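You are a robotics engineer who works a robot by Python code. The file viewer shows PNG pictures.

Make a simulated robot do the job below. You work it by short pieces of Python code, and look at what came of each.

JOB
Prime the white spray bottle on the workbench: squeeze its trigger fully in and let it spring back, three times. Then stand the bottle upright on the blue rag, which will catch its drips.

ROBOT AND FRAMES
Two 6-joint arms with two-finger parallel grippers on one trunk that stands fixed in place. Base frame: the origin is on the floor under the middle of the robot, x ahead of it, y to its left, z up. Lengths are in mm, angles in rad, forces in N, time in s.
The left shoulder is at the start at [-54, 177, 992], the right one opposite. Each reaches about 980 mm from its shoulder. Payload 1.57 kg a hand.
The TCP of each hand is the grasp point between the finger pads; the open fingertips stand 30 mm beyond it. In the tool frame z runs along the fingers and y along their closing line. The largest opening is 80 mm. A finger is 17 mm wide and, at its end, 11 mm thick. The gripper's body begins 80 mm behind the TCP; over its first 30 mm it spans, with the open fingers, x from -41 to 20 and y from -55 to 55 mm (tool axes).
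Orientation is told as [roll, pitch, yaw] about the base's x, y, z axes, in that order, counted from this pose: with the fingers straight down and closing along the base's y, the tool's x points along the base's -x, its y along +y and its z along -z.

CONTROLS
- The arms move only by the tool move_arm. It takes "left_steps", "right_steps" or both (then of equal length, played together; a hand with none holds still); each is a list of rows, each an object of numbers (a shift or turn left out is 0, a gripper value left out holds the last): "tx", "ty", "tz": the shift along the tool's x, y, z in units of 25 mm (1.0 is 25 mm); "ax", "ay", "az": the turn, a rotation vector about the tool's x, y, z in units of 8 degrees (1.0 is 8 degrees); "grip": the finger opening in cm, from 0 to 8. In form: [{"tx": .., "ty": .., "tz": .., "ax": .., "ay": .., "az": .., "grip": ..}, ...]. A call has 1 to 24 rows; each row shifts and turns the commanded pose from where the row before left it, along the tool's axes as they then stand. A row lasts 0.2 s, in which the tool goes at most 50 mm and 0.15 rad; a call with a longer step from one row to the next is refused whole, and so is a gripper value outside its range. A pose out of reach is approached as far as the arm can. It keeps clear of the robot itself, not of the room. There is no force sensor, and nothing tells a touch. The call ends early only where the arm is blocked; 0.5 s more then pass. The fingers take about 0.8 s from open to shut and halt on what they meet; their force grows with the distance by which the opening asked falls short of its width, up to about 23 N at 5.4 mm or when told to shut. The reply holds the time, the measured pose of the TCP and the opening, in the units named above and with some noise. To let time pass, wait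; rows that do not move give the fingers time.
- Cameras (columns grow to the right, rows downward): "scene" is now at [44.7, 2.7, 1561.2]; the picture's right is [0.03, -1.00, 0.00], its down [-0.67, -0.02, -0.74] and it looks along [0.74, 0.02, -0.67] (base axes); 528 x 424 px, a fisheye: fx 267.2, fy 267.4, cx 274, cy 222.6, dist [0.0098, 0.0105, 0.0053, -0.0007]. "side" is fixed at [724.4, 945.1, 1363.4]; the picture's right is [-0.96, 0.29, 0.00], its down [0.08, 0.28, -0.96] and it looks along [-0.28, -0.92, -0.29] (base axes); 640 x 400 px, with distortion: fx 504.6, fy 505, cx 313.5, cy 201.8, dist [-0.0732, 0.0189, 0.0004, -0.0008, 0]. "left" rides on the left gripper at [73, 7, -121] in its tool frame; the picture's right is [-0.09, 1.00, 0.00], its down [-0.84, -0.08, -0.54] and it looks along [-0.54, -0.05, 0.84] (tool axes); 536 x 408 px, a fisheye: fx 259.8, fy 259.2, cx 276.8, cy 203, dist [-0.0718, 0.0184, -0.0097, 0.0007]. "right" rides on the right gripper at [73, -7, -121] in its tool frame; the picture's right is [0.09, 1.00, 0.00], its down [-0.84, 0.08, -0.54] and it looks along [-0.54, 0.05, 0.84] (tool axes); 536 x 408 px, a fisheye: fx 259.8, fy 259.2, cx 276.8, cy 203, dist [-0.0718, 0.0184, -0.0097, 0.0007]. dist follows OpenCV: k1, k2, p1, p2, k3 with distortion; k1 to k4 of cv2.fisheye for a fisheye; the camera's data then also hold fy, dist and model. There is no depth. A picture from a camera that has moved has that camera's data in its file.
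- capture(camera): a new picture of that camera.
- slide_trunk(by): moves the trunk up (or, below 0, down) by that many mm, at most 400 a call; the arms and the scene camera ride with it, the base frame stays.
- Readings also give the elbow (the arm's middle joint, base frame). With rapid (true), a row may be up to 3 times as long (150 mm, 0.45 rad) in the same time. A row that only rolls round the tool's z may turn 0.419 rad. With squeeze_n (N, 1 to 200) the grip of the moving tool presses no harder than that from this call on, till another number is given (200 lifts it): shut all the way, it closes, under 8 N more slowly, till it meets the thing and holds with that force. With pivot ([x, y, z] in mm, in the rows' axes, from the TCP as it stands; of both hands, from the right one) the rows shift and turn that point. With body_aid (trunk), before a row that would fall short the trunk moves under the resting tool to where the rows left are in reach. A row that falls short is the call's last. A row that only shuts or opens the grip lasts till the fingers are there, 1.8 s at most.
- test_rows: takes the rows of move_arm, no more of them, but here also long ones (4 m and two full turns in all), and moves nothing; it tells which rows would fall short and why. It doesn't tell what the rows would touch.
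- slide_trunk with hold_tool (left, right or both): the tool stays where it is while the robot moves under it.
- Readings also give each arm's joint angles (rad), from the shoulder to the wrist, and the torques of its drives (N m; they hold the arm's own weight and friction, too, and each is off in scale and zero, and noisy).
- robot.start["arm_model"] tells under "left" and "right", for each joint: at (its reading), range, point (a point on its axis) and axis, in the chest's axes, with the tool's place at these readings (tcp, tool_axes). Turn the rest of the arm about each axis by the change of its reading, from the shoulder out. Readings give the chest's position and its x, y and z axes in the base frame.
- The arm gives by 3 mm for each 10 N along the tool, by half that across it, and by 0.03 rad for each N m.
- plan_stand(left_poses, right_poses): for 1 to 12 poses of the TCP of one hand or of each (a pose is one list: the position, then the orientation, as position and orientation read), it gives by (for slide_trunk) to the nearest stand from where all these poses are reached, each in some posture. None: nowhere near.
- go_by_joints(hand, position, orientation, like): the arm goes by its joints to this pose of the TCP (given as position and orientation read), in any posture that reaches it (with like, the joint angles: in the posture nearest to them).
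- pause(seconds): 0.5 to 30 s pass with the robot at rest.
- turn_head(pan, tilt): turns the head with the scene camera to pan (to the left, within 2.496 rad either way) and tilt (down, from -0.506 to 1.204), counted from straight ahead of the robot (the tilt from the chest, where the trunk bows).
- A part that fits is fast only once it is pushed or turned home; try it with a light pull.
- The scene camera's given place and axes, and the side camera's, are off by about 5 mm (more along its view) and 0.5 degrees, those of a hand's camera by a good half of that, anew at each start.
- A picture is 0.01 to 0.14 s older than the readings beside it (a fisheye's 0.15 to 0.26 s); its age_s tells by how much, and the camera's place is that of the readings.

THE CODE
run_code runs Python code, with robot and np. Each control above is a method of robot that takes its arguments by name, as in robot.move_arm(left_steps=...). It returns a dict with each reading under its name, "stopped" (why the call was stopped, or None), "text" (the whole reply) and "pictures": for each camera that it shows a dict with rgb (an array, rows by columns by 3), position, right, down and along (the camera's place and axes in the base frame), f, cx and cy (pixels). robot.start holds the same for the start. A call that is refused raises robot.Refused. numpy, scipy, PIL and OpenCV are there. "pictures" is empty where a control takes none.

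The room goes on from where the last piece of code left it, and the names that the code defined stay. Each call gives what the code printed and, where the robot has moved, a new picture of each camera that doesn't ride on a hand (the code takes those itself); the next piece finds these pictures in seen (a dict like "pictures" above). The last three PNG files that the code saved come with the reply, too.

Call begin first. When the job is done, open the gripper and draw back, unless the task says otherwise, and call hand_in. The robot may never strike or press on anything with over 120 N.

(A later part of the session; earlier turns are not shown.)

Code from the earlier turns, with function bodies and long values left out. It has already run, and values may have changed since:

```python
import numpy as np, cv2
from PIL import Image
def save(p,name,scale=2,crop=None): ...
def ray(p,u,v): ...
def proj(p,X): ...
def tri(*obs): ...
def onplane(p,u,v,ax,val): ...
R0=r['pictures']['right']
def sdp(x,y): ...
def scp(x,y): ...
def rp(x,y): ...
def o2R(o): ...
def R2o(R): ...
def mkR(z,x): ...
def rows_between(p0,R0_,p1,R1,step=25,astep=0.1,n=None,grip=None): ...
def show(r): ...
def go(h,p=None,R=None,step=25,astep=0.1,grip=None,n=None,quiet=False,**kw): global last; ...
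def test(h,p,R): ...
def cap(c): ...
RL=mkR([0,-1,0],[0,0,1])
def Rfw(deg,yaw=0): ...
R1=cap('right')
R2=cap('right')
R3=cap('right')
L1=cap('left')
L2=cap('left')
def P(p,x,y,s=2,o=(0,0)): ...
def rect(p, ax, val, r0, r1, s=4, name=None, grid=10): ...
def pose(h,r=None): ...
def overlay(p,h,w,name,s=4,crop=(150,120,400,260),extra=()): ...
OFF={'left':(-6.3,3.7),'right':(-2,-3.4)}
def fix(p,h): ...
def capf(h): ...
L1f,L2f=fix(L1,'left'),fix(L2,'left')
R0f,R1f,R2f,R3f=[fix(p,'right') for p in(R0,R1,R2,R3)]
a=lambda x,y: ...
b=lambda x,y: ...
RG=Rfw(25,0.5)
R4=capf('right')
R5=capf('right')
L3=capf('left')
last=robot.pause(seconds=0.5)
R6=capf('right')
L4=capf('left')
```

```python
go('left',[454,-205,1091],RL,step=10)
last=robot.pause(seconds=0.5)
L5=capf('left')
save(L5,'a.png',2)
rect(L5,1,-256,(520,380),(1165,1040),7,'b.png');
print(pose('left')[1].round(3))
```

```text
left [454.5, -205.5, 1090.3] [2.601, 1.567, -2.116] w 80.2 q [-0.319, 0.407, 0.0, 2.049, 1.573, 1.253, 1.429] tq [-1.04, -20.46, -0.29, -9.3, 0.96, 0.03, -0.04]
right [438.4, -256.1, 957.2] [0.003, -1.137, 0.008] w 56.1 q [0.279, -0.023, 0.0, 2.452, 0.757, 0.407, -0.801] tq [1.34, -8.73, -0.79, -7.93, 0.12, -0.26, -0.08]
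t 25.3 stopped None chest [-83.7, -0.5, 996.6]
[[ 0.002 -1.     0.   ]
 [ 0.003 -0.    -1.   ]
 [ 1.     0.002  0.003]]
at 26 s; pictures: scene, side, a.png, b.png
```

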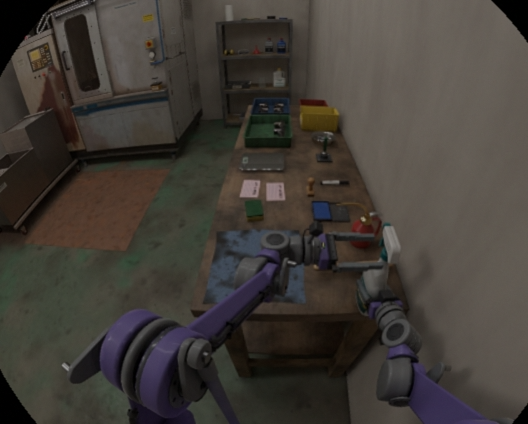

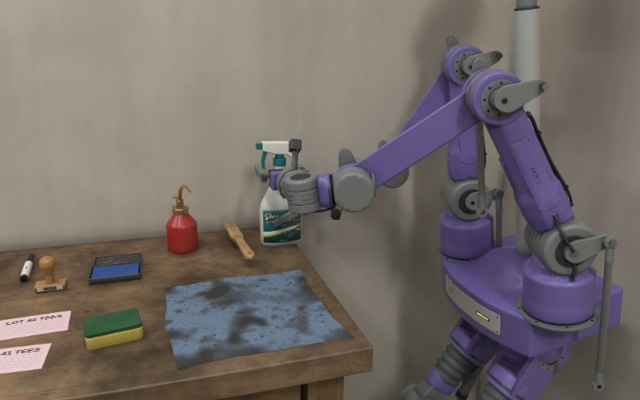

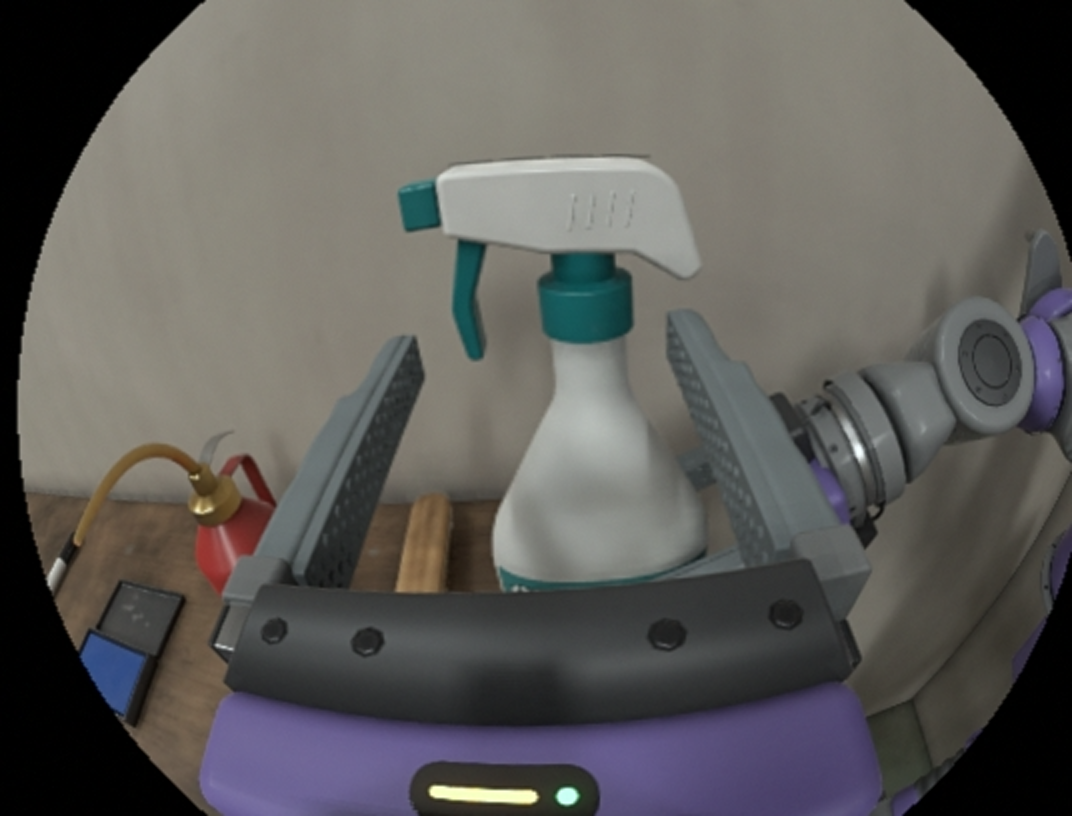

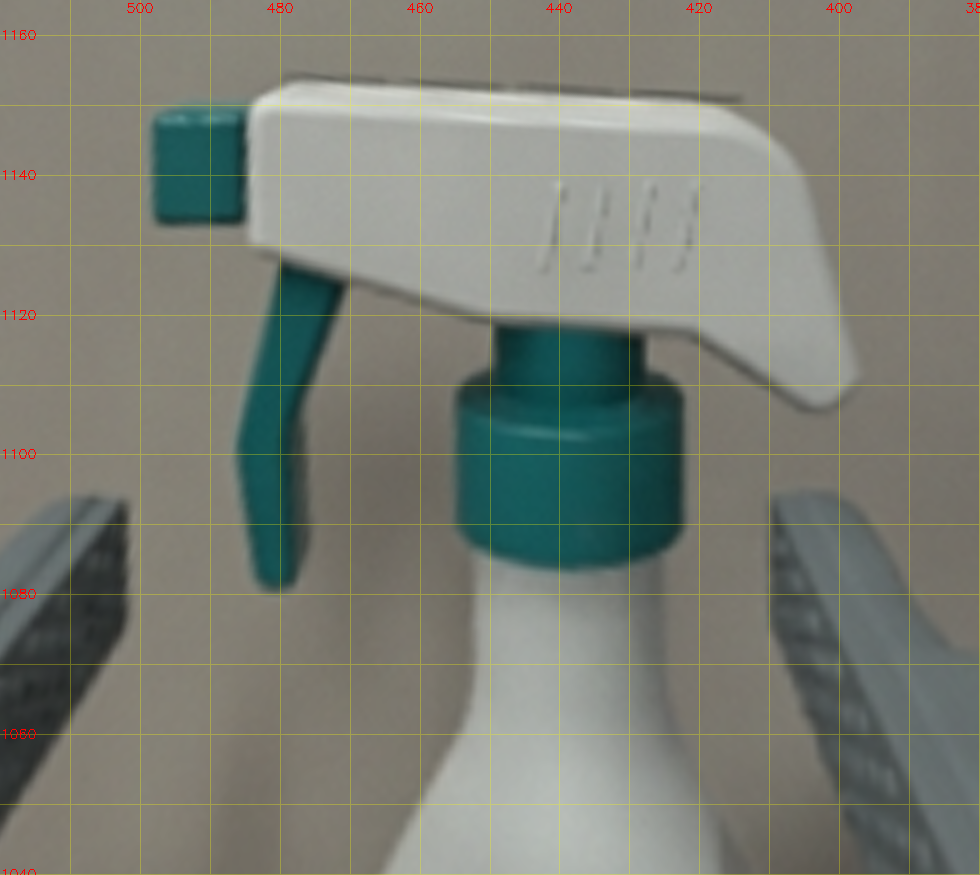

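```python
go('left',[455,-249,1091],RL,step=7)
last=robot.pause(seconds=0.5)
L6=capf('left')
save(L6,'a.png',2)
rect(L6,1,-256,(520,380),(1165,1040),7,'b.png')
save(cap('scene'),'c.png',6,(320,205,440,325))
```

```text
left [455.3, -250.0, 1092.4] [2.627, 1.567, -2.087] w 80.2 q [-0.398, 0.445, 0.0, 2.028, 1.573, 1.175, 1.429] tq [-0.55, -21.08, -0.09, -9.39, 0.84, 0.03, -0.05]
right [438.3, -256.2, 957.2] [0.001, -1.137, 0.008] w 56.1 q [0.279, -0.023, 0.0, 2.452, 0.757, 0.407, -0.801] tq [1.25, -8.83, -0.74, -7.86, 0.12, -0.15, -0.03]
t 27.6 stopped None chest [-83.8, -0.5, 996.5]
at 28 s; pictures: scene, side, a.png, b.png, c.png
```

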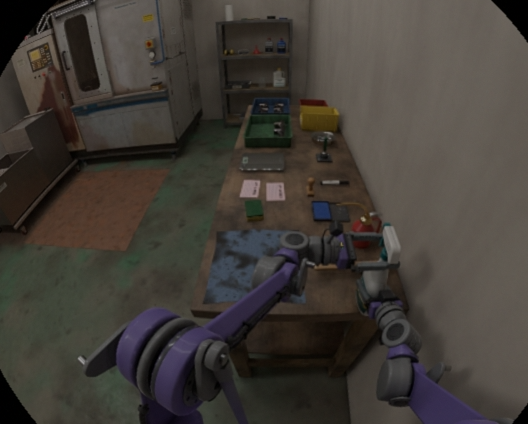

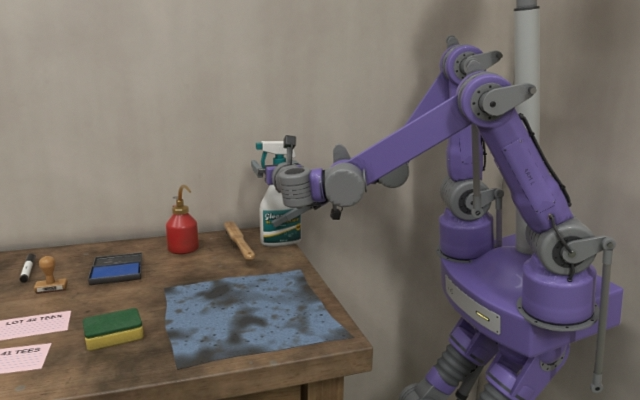

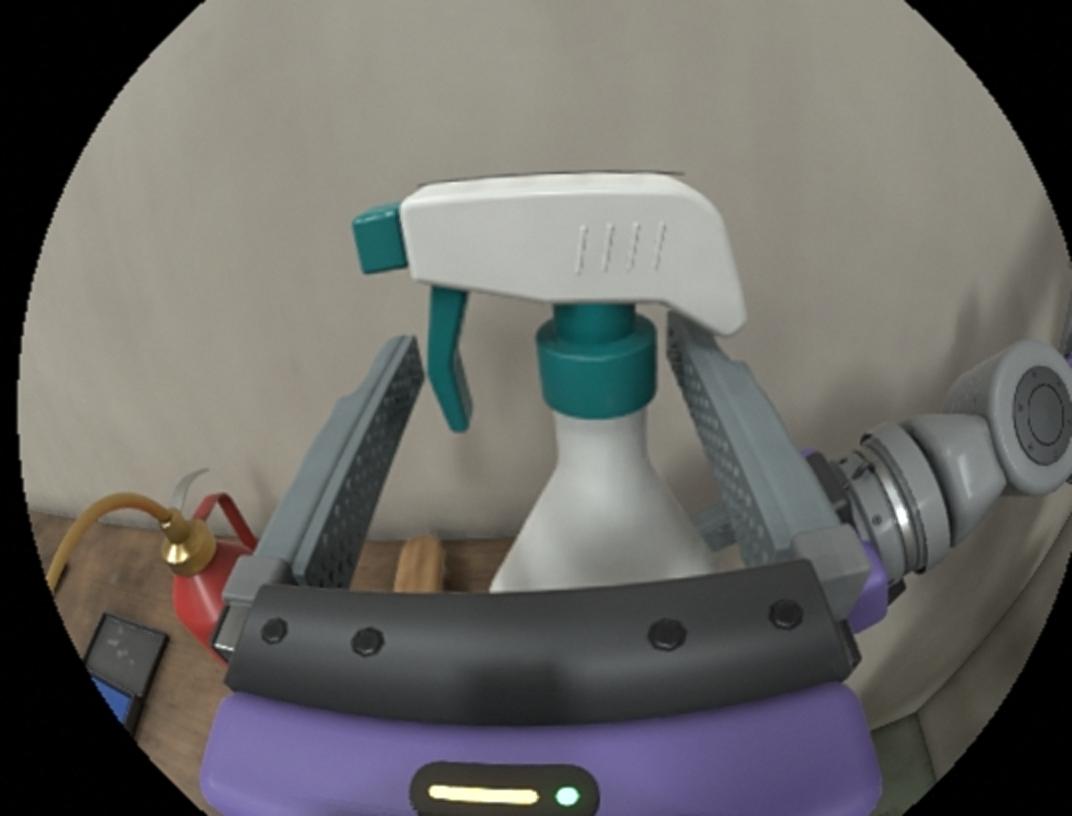

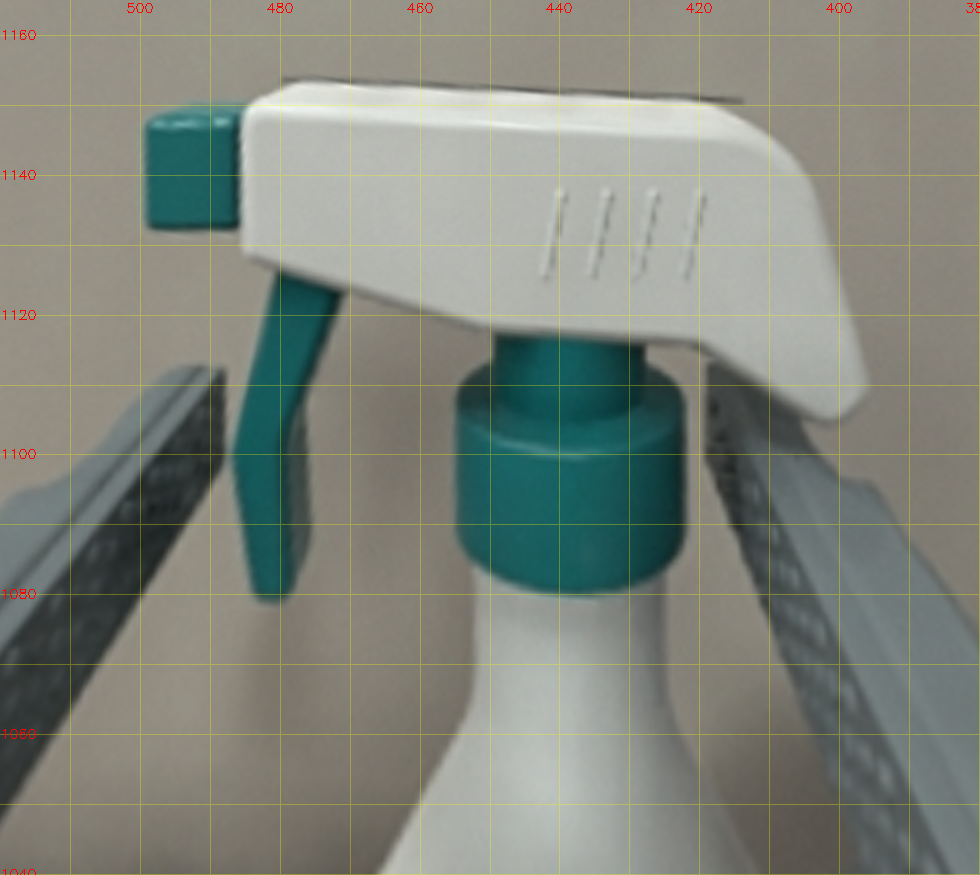

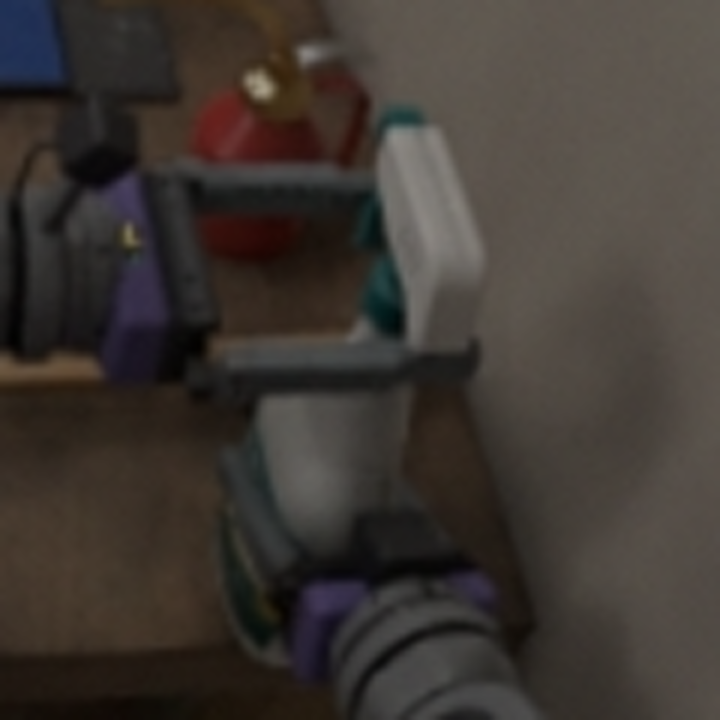

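```python
XB=422.3;ZL=1088.5;YL=-250
def lstep(w,x=None,n=2,**kw):
    x=XB+w/2 if x is None else x
    go('left',[x,YL,ZL],RL,grip=w/10,n=n,quiet=True,**kw)
    r=robot.pause(seconds=0.5)
    print('cmd',w,'w',r['left_width'],'L',r['left_position'],'tqL',r['left_joint torques'],'R',r['right_position'],r['right_orientation'],r['right_width'])
    return capf('left')
def mont(ps,name,cols=2,s=4.5):
    ims=[rect(p,1,-256,(510,390),(1160,1060),s) for p in ps]
    while len(ims)%cols: ims.append(np.zeros_like(ims[0]))
    Image.fromarray(np.vstack([np.hstack(ims[i:i+cols]) for i in range(0,len(ims),cols)])).save(name)
A=[lstep(68,455.3),lstep(63,454.3),lstep(59,452.5),lstep(55,450.7)]
mont(A,'a.png')
save(A[-1],'b.png',2)
```

```text
cmd 68 w 67.9 L [455.0, -250.7, 1089.2] tqL [-1.23, -20.76, -0.12, -9.41, 0.94, 0.11, -0.04] R [438.7, -256.0, 956.8] [0.001, -1.137, 0.008] 56.1
cmd 63 w 63.4 L [454.5, -251.7, 1089.5] tqL [-0.71, -20.24, -0.2, -10.31, 0.91, -0.24, 0.0] R [438.8, -256.0, 956.8] [0.004, -1.138, 0.006] 56.0
cmd 59 w 61.5 L [452.7, -252.2, 1089.0] tqL [-1.43, -20.97, -0.23, -10.72, 1.73, 0.09, -0.17] R [439.2, -255.8, 956.8] [0.011, -1.135, 0.0] 56.1
cmd 55 w 57.0 L [449.4, -250.6, 1088.2] tqL [-0.28, -19.62, -0.14, -10.22, 1.28, -0.21, -0.45] R [439.9, -255.2, 956.8] [0.005, -1.134, 0.003] 56.1
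at 34 s; pictures: scene, side, a.png, b.png
```

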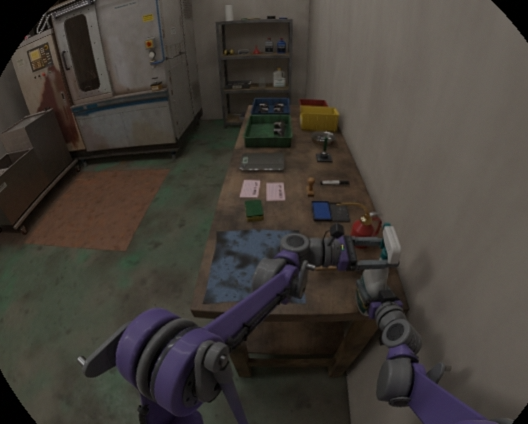

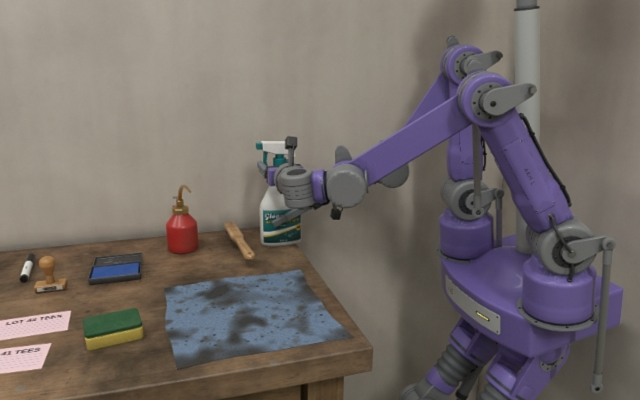

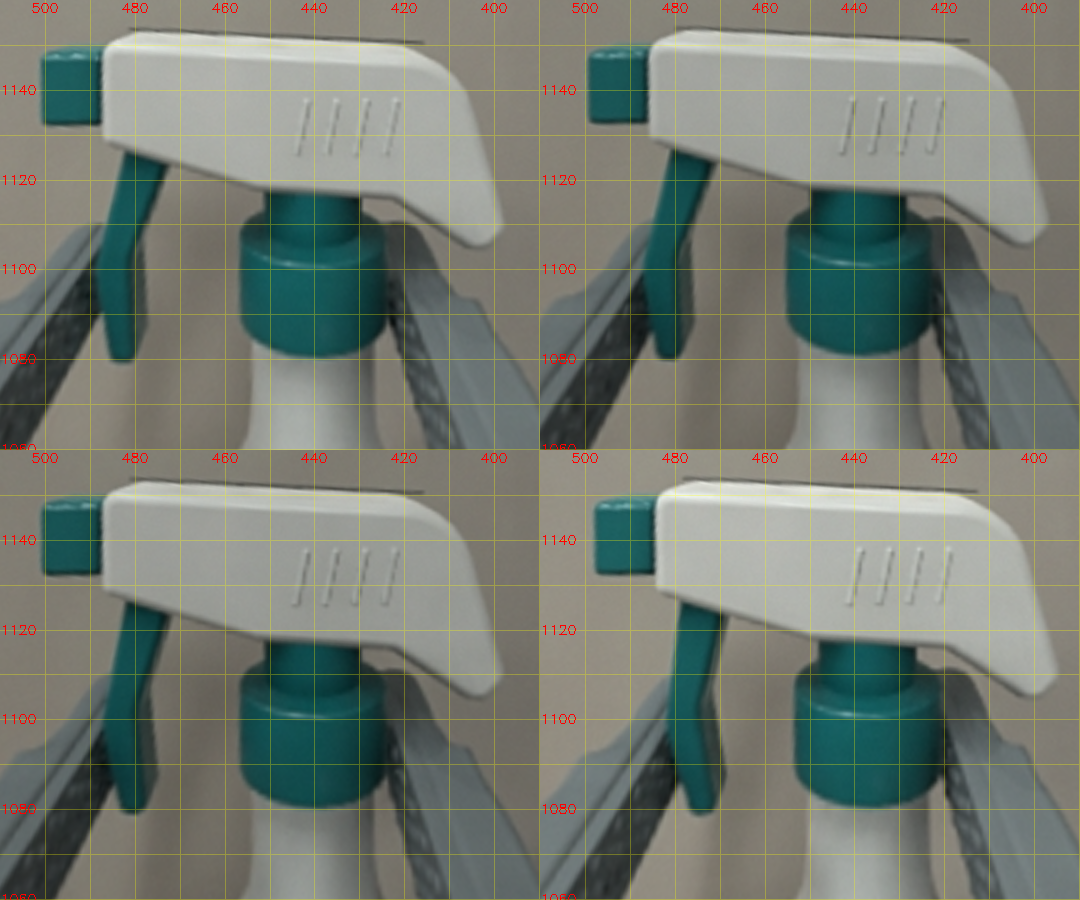

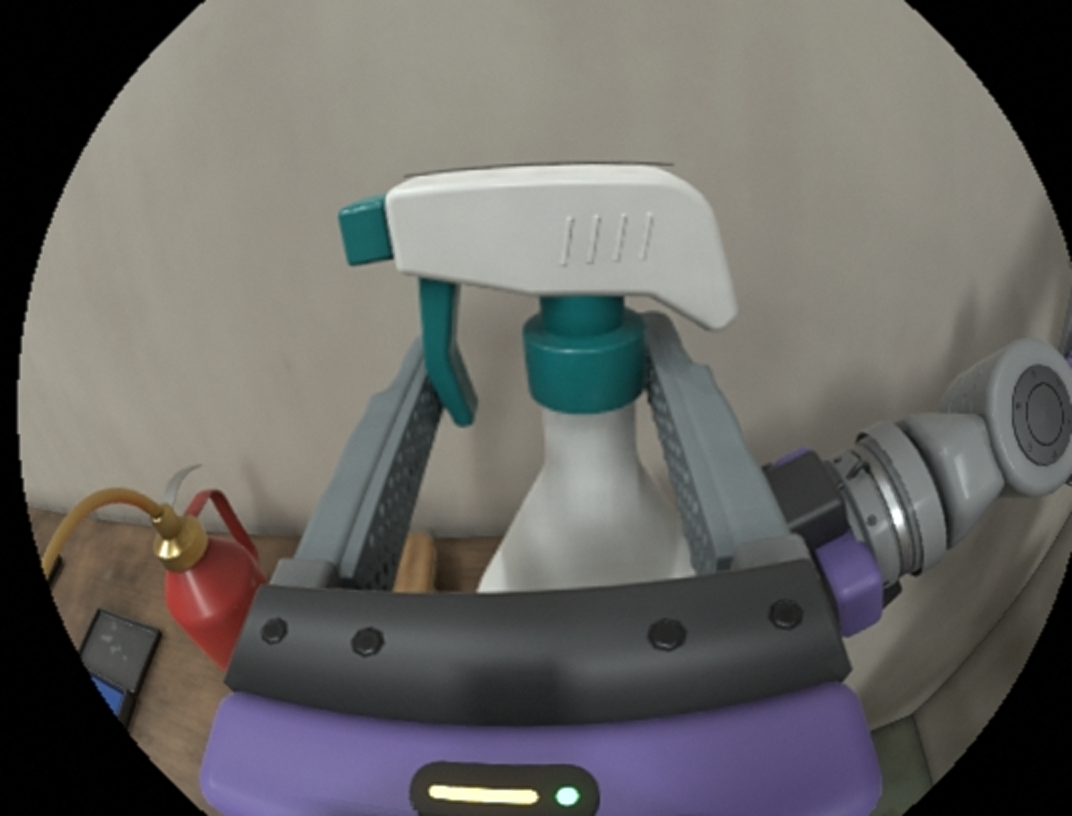

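```python
B=[lstep(51,449.0)]
w=51
while True:
    wm=robot.pause(seconds=0.5)['left_width']
    if wm-w>5 or w<=35: break
    w-=4
    B.append(lstep(w,XB+(max(w+3,wm-4))/2))
mont(B[-4:],'a.png')
save(B[-1],'b.png',2)
```

```text
cmd 51 w 53.9 L [450.4, -251.4, 1089.2] tqL [-0.69, -20.6, -0.46, -12.35, 2.68, -0.07, -0.38] R [440.3, -256.0, 957.4] [0.008, -1.138, 0.002] 56.1
cmd 47 w 52.2 L [447.9, -250.0, 1088.4] tqL [-0.75, -21.21, -0.62, -10.85, 2.12, -0.04, -0.3] R [440.0, -255.1, 957.5] [-0.001, -1.136, 0.011] 56.1
cmd 43 w 51.8 L [448.3, -251.4, 1088.6] tqL [-1.46, -21.98, -0.35, -10.49, 1.93, -0.08, -0.36] R [440.6, -256.1, 957.2] [0.0, -1.137, 0.006] 56.1
at 40 s; pictures: scene, side, a.png, b.png
```

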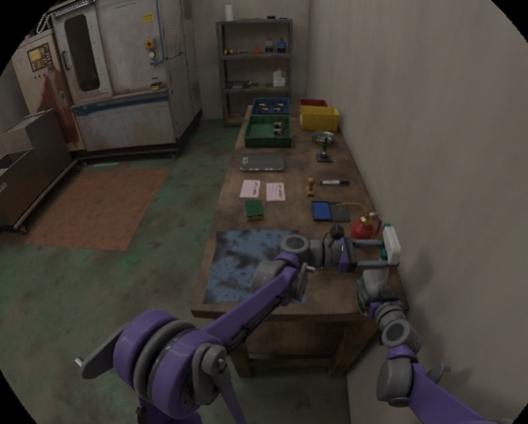

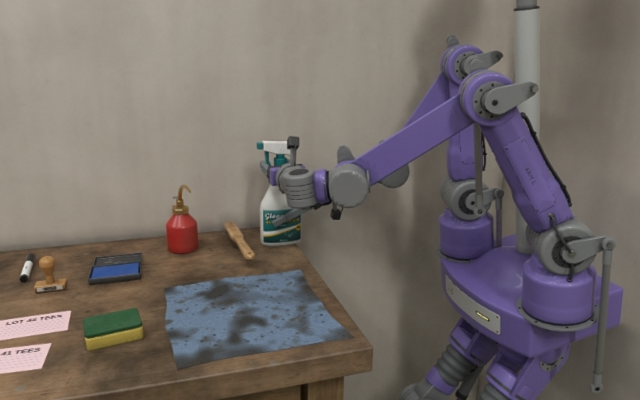

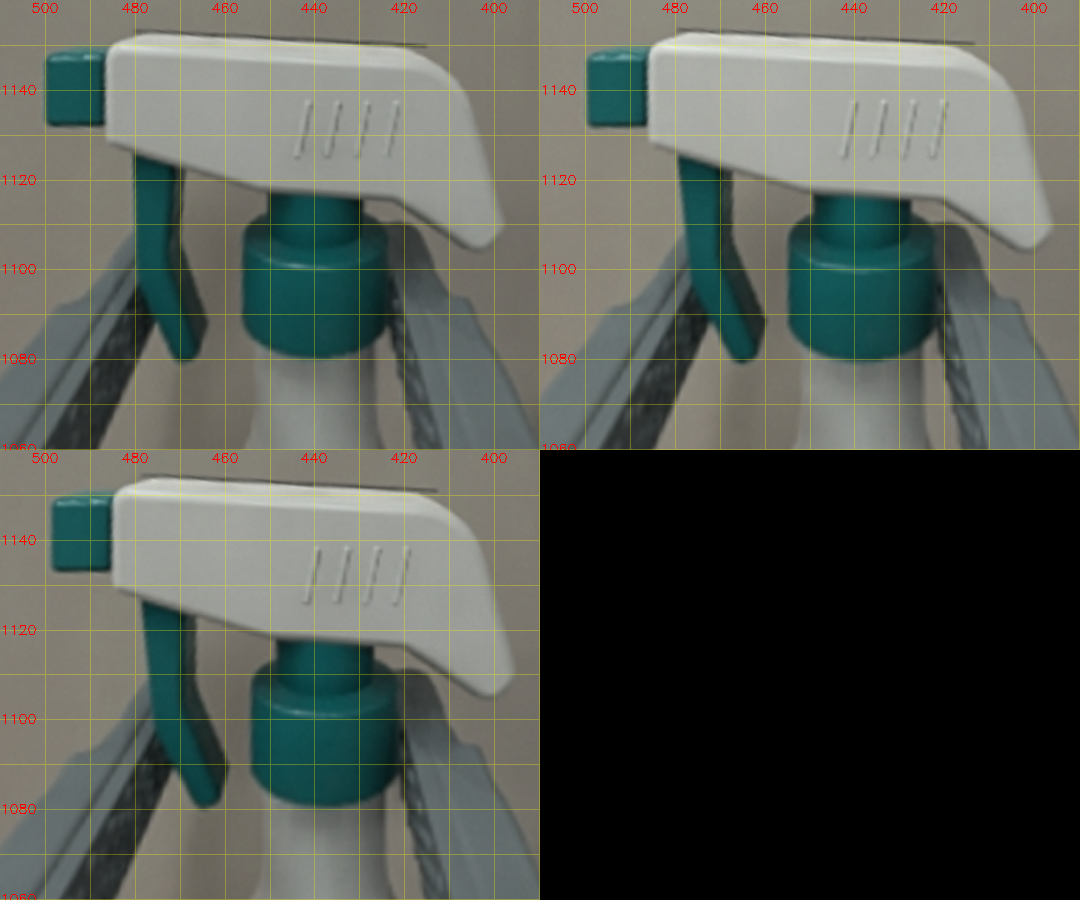

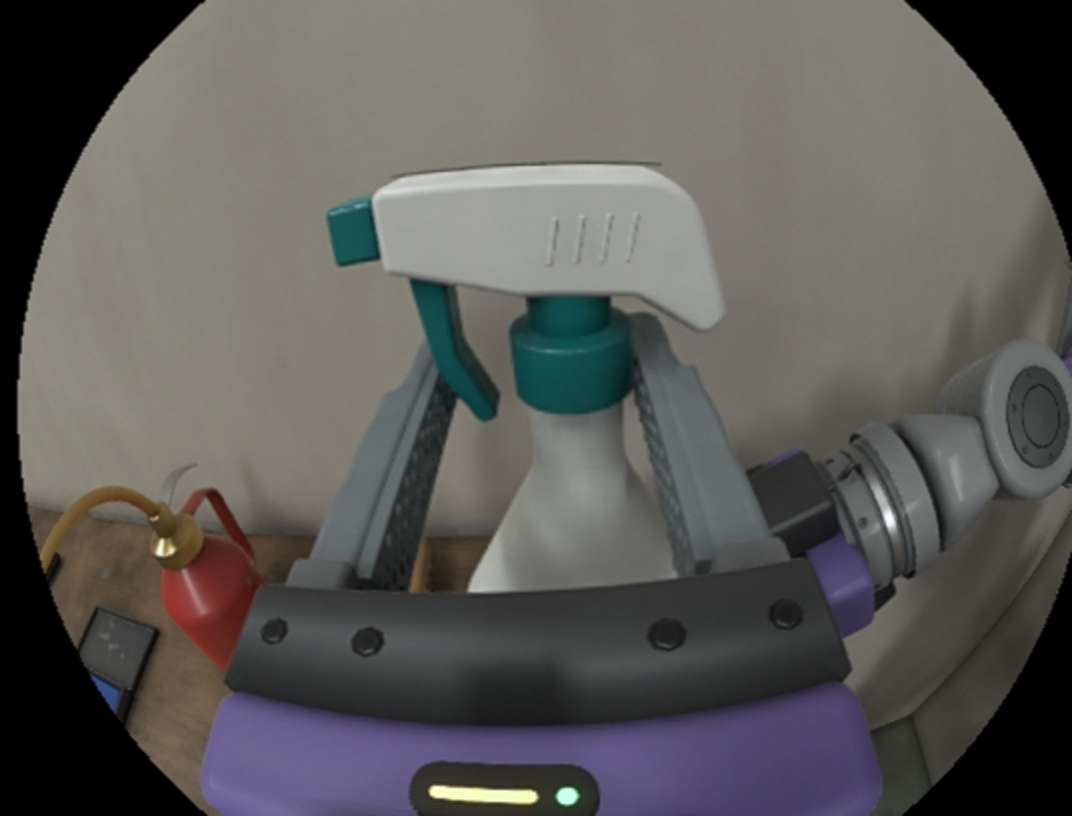

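```python
def trig(p):
    s=8
    im=rect(p,1,-256,(510,410),(1160,1070),s,grid=0).astype(float)
    m=((im[...,1]-im[...,0])>35)
    xs=np.linspace(510,410,m.shape[1]);zs=np.linspace(1160,1070,m.shape[0])
    def front(z,lo,hi):
        i=np.argmin(abs(zs-z));row=m[i-2:i+3].mean(0)>.5
        k=np.where(row&(xs>lo)&(xs<hi))[0];return xs[k[0]] if len(k) else np.nan
    noz=np.nanmean([front(z,480,510) for z in(1138,1141,1144)])
    zz=np.arange(1107,1123,1.);f=np.array([front(z,460,495) for z in zz])
    up=np.degrees(np.arctan(np.polyfit(zz,f,1)[0]))
    zz=np.arange(1084,1096,1.);f2=np.array([front(z,458,495) for z in zz])
    lo=np.degrees(np.arctan(np.polyfit(zz,f2,1)[0]))
    return dict(up=round(up,1),lo=round(lo,1),low_dx=round(noz-f2.mean(),2))
for p in [L6]+A+B: print(trig(p))
for F in(17,14,17,20,200):
    go('left',grip=0,n=3,squeeze_n=F,quiet=True)
    r=robot.pause(seconds=0.7);p=capf('left')
    print(F,r['left_width'],trig(p))
mont([L6,p],'a.png')
```

```text
{'up': np.float64(-14.6), 'lo': np.float64(9.4), 'low_dx': np.float64(14.07)}
{'up': np.float64(-15.2), 'lo': np.float64(13.6), 'low_dx': np.float64(13.94)}
{'up': np.float64(-15.0), 'lo': np.float64(14.3), 'low_dx': np.float64(14.07)}
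{'up': np.float64(-12.2), 'lo': np.float64(16.7), 'low_dx': np.float64(15.76)}
{'up': np.float64(-8.0), 'lo': np.float64(19.5), 'low_dx': np.float64(18.49)}
{'up': np.float64(0.7), 'lo': np.float64(28.9), 'low_dx': np.float64(24.53)}
{'up': np.float64(4.1), 'lo': np.float64(32.1), 'low_dx': np.float64(27.46)}
{'up': np.float64(4.6), 'lo': np.float64(32.4), 'low_dx': np.float64(27.69)}
17 52.0 {'up': np.float64(4.3), 'lo': np.float64(31.3), 'low_dx': np.float64(27.66)}
14 52.1 {'up': np.float64(4.2), 'lo': np.float64(31.8), 'low_dx': np.float64(27.57)}
17 52.1 {'up': np.float64(4.3), 'lo': np.float64(31.8), 'low_dx': np.float64(27.54)}
20 52.3 {'up': np.float64(4.1), 'lo': np.float64(31.9), 'low_dx': np.float64(27.66)}
200 51.8 {'up': np.float64(4.2), 'lo': np.float64(31.5), 'low_dx': np.float64(27.56)}
at 48 s; pictures: scene, side, a.png
```

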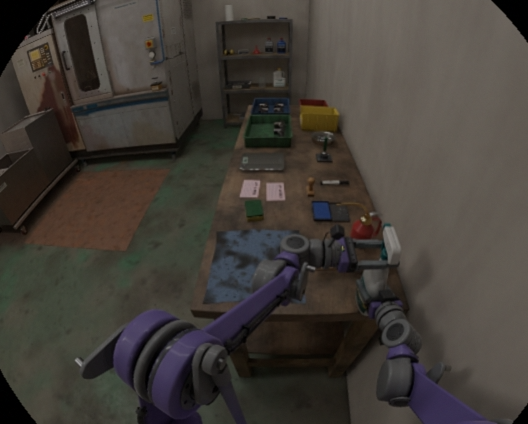

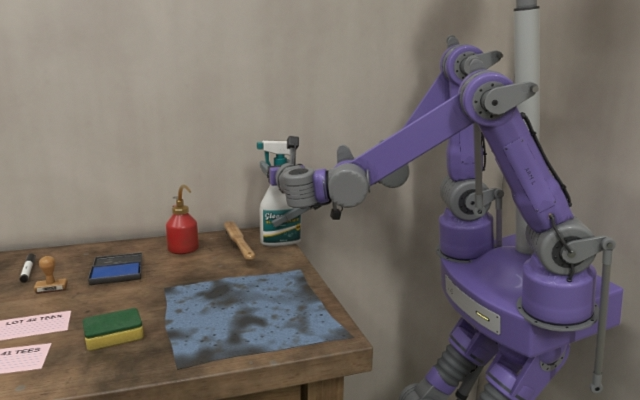

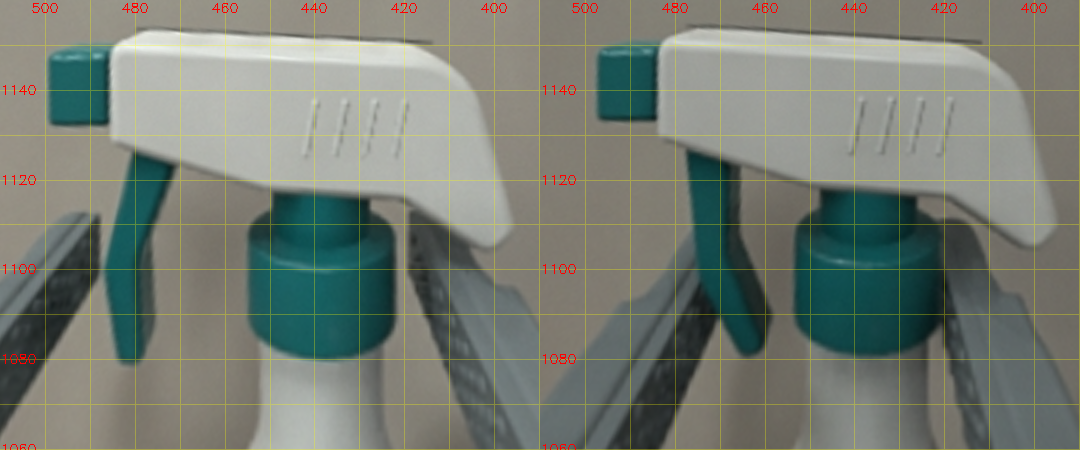

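```python
def release():
    go('left',[450.8,YL,ZL],RL,grip=5.7,n=1,quiet=True)
    go('left',[454,YL,ZL],RL,grip=6.4,n=1,quiet=True)
    p=lstep(74,455)
    robot.pause(seconds=1.0)
    p=capf('left');print('released',trig(p));return p
rel1=release()
mont([L6,rel1],'a.png');save(rel1,'b.png',2)
```

```text
cmd 74 w 73.5 L [454.7, -251.2, 1090.1] tqL [-1.11, -20.73, -0.19, -9.31, 0.9, 0.14, -0.08] R [440.7, -256.3, 956.8] [0.002, -1.134, 0.008] 56.0
released {'up': np.float64(-14.9), 'lo': np.float64(10.7), 'low_dx': np.float64(14.0)}
at 51 s; pictures: scene, side, a.png, b.png
```

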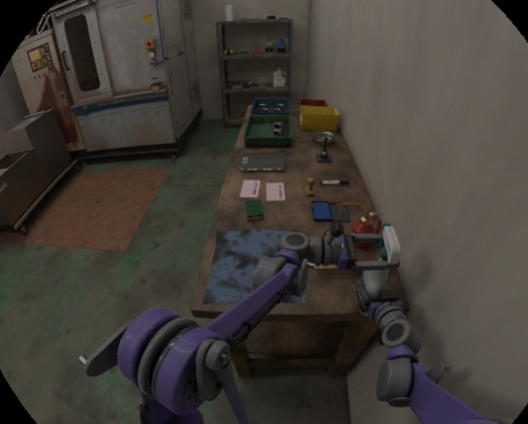

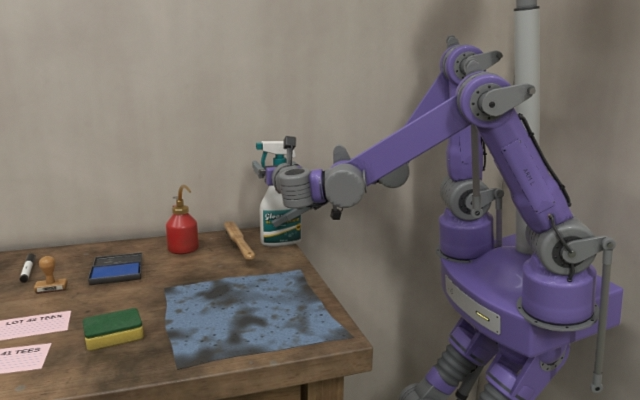

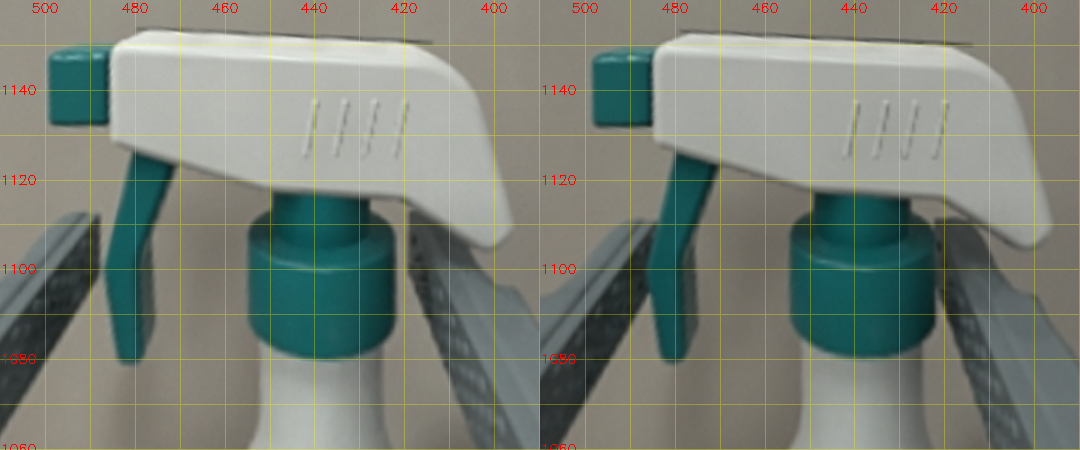

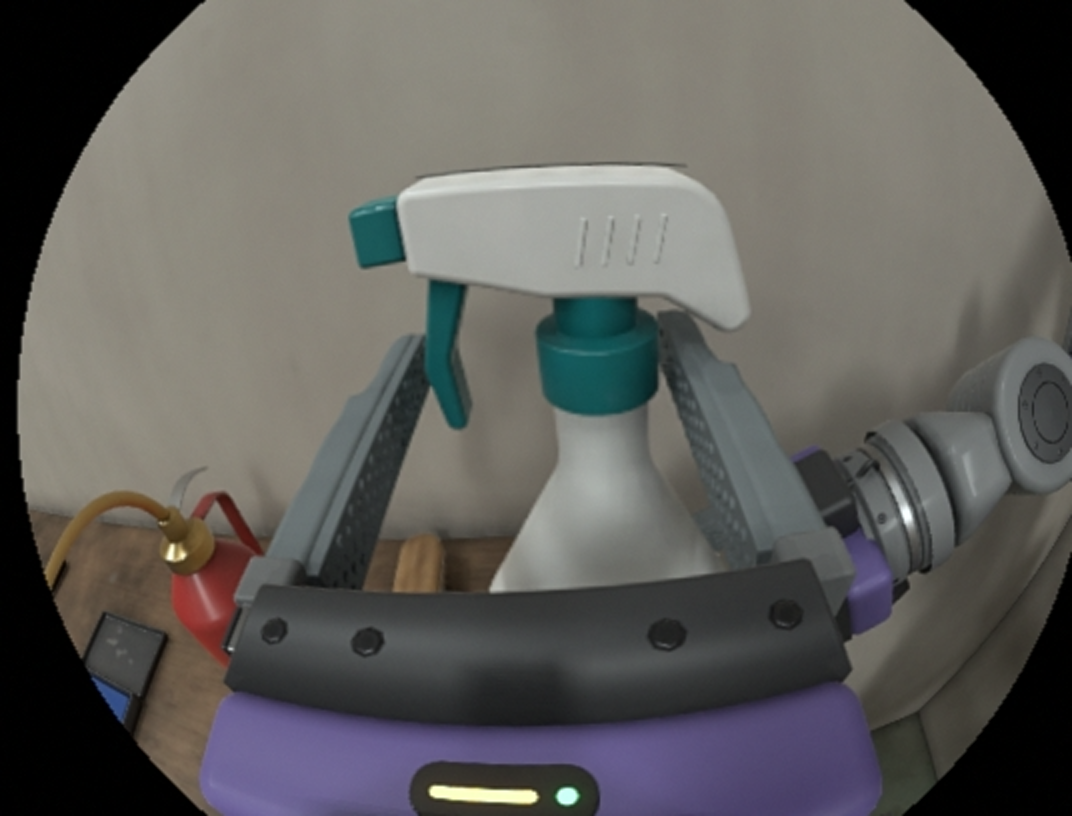

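```python
def squeeze():
    for w,x in((66,454.5),(60,452.8),(55,450.7),(50,448.8)):
        go('left',[x,YL,ZL],RL,grip=w/10,n=1,quiet=True)
    p=lstep(43,448.2,n=3)
    robot.pause(seconds=0.5)
    p=capf('left');print('squeezed',trig(p));return p
sq2=squeeze()
t=trig(sq2)
if t['low_dx']>27: rel2=release();mont([sq2,rel2],'a.png')
else: mont([sq2],'a.png')
```

```text
cmd 43 w 52.4 L [449.4, -250.6, 1088.2] tqL [0.09, -20.33, -0.4, -9.68, 0.94, -0.31, -0.33] R [440.6, -255.5, 958.0] [-0.001, -1.138, 0.009] 56.0
squeezed {'up': np.float64(3.8), 'lo': np.float64(32.4), 'low_dx': np.float64(27.63)}
cmd 74 w 73.8 L [456.3, -250.0, 1089.1] tqL [-1.09, -21.09, -0.34, -9.48, 0.9, 0.03, -0.02] R [438.9, -256.3, 957.2] [0.001, -1.138, 0.008] 56.0
released {'up': np.float64(-14.8), 'lo': np.float64(10.3), 'low_dx': np.float64(13.83)}
at 60 s; pictures: scene, side, a.png
```

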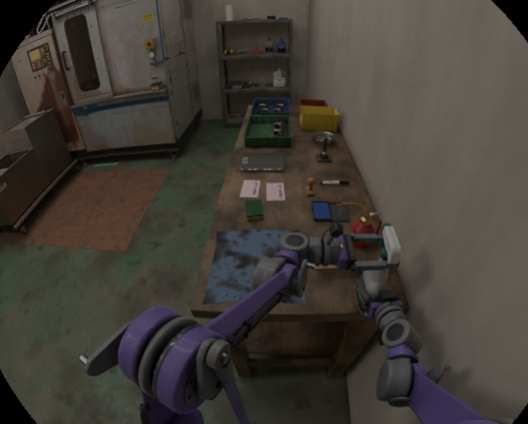

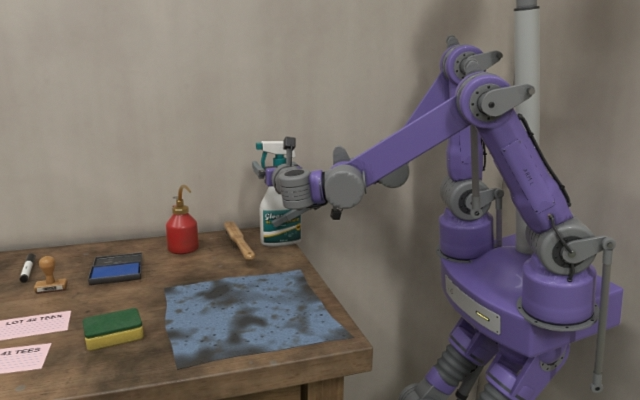

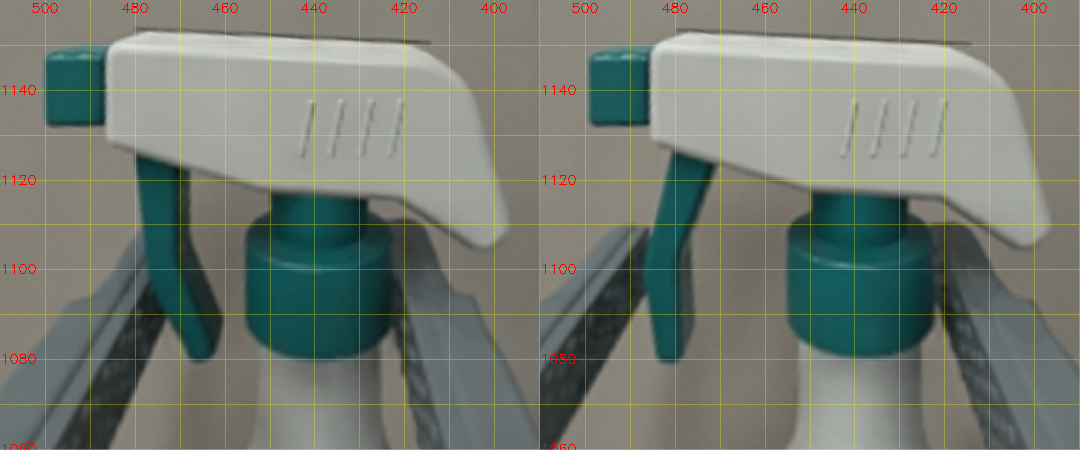

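```python
sq3=squeeze()
t=trig(sq3)
if t['low_dx']>27: rel3=release();mont([sq3,rel3],'a.png')
else: mont([sq3],'a.png')
```

```text
cmd 43 w 51.9 L [447.8, -250.7, 1089.7] tqL [-1.83, -21.46, -0.52, -11.12, 1.9, 0.1, -0.21] R [439.6, -255.2, 957.5] [0.003, -1.136, 0.007] 56.2
squeezed {'up': np.float64(4.3), 'lo': np.float64(31.9), 'low_dx': np.float64(27.33)}
cmd 74 w 74.4 L [456.5, -250.3, 1089.0] tqL [-0.79, -20.34, 0.05, -9.4, 0.88, 0.06, -0.04] R [439.4, -255.5, 957.5] [0.003, -1.137, 0.007] 56.2
released {'up': np.float64(-13.7), 'lo': np.float64(9.6), 'low_dx': np.float64(14.11)}
at 69 s; pictures: scene, side, a.png
```

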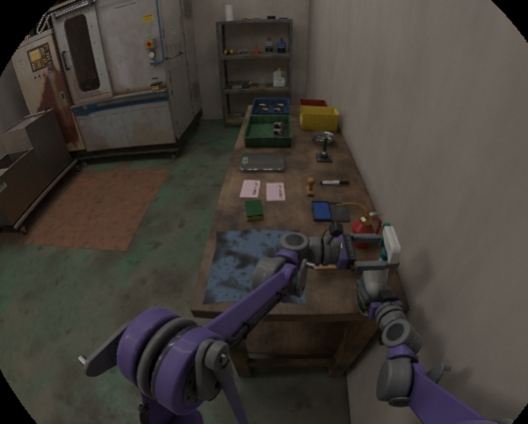

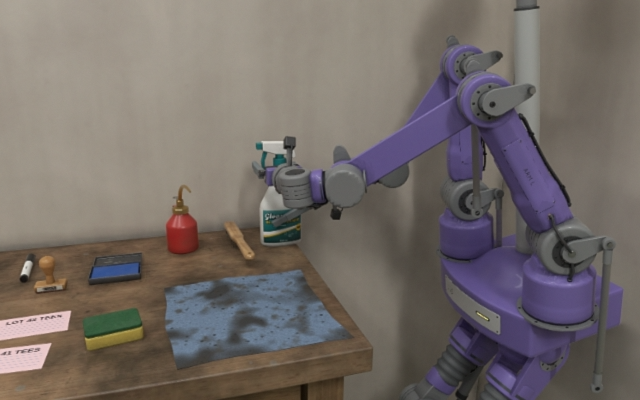

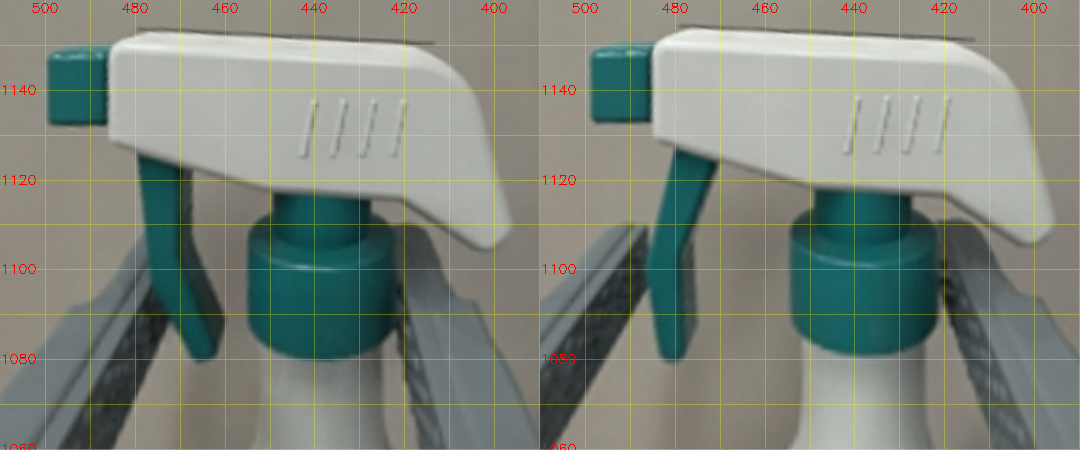

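```python
go('left',[454.5,YL,ZL],RL,grip=8,n=3,quiet=True)
go('left',[454.5,-170,ZL],RL,step=10,quiet=True)
L7=capf('left');print(trig(L7))
test('left',[560,330,1080],RL)
go('left',[470,0,1100],RL,step=25,quiet=True)
go('left',[560,330,1080],RL,step=30)
save(L7,'a.png',2);save(capf('left'),'b.png',2)
```

```text
{'up': np.float64(-15.1), 'lo': np.float64(8.8), 'low_dx': np.float64(13.62)}
left hand would fall short: row 10, 11, 12 (row 10: joint 5 at its end (1 is at the shoulder); short by 12.0 mm and 0.017 rad; no clear posture reaches the last pose from here; it does with the tool turned by [0.0, 0.0, 0.262] rad about the base axes; with body_aid the robot looks for a place from which the rows are in reach)
left [536.5, 231.6, 1087.9] [1.238, 1.567, 2.814] w 80.0 q [0.449, 0.719, 0.0, 1.826, 1.569, 2.016, 1.433] tq [1.58, -24.49, -0.51, -9.83, 0.95, 0.17, -0.02]
right [439.2, -255.3, 957.5] [0.001, -1.137, 0.008] w 56.0 q [0.279, -0.024, 0.0, 2.452, 0.757, 0.407, -0.801] tq [0.8, -7.91, -0.74, -8.07, 0.3, -0.81, -0.08]
t 75.6 stopped None chest [-83.6, -0.3, 996.6]
at 76 s; pictures: scene, side, a.png, b.png
```

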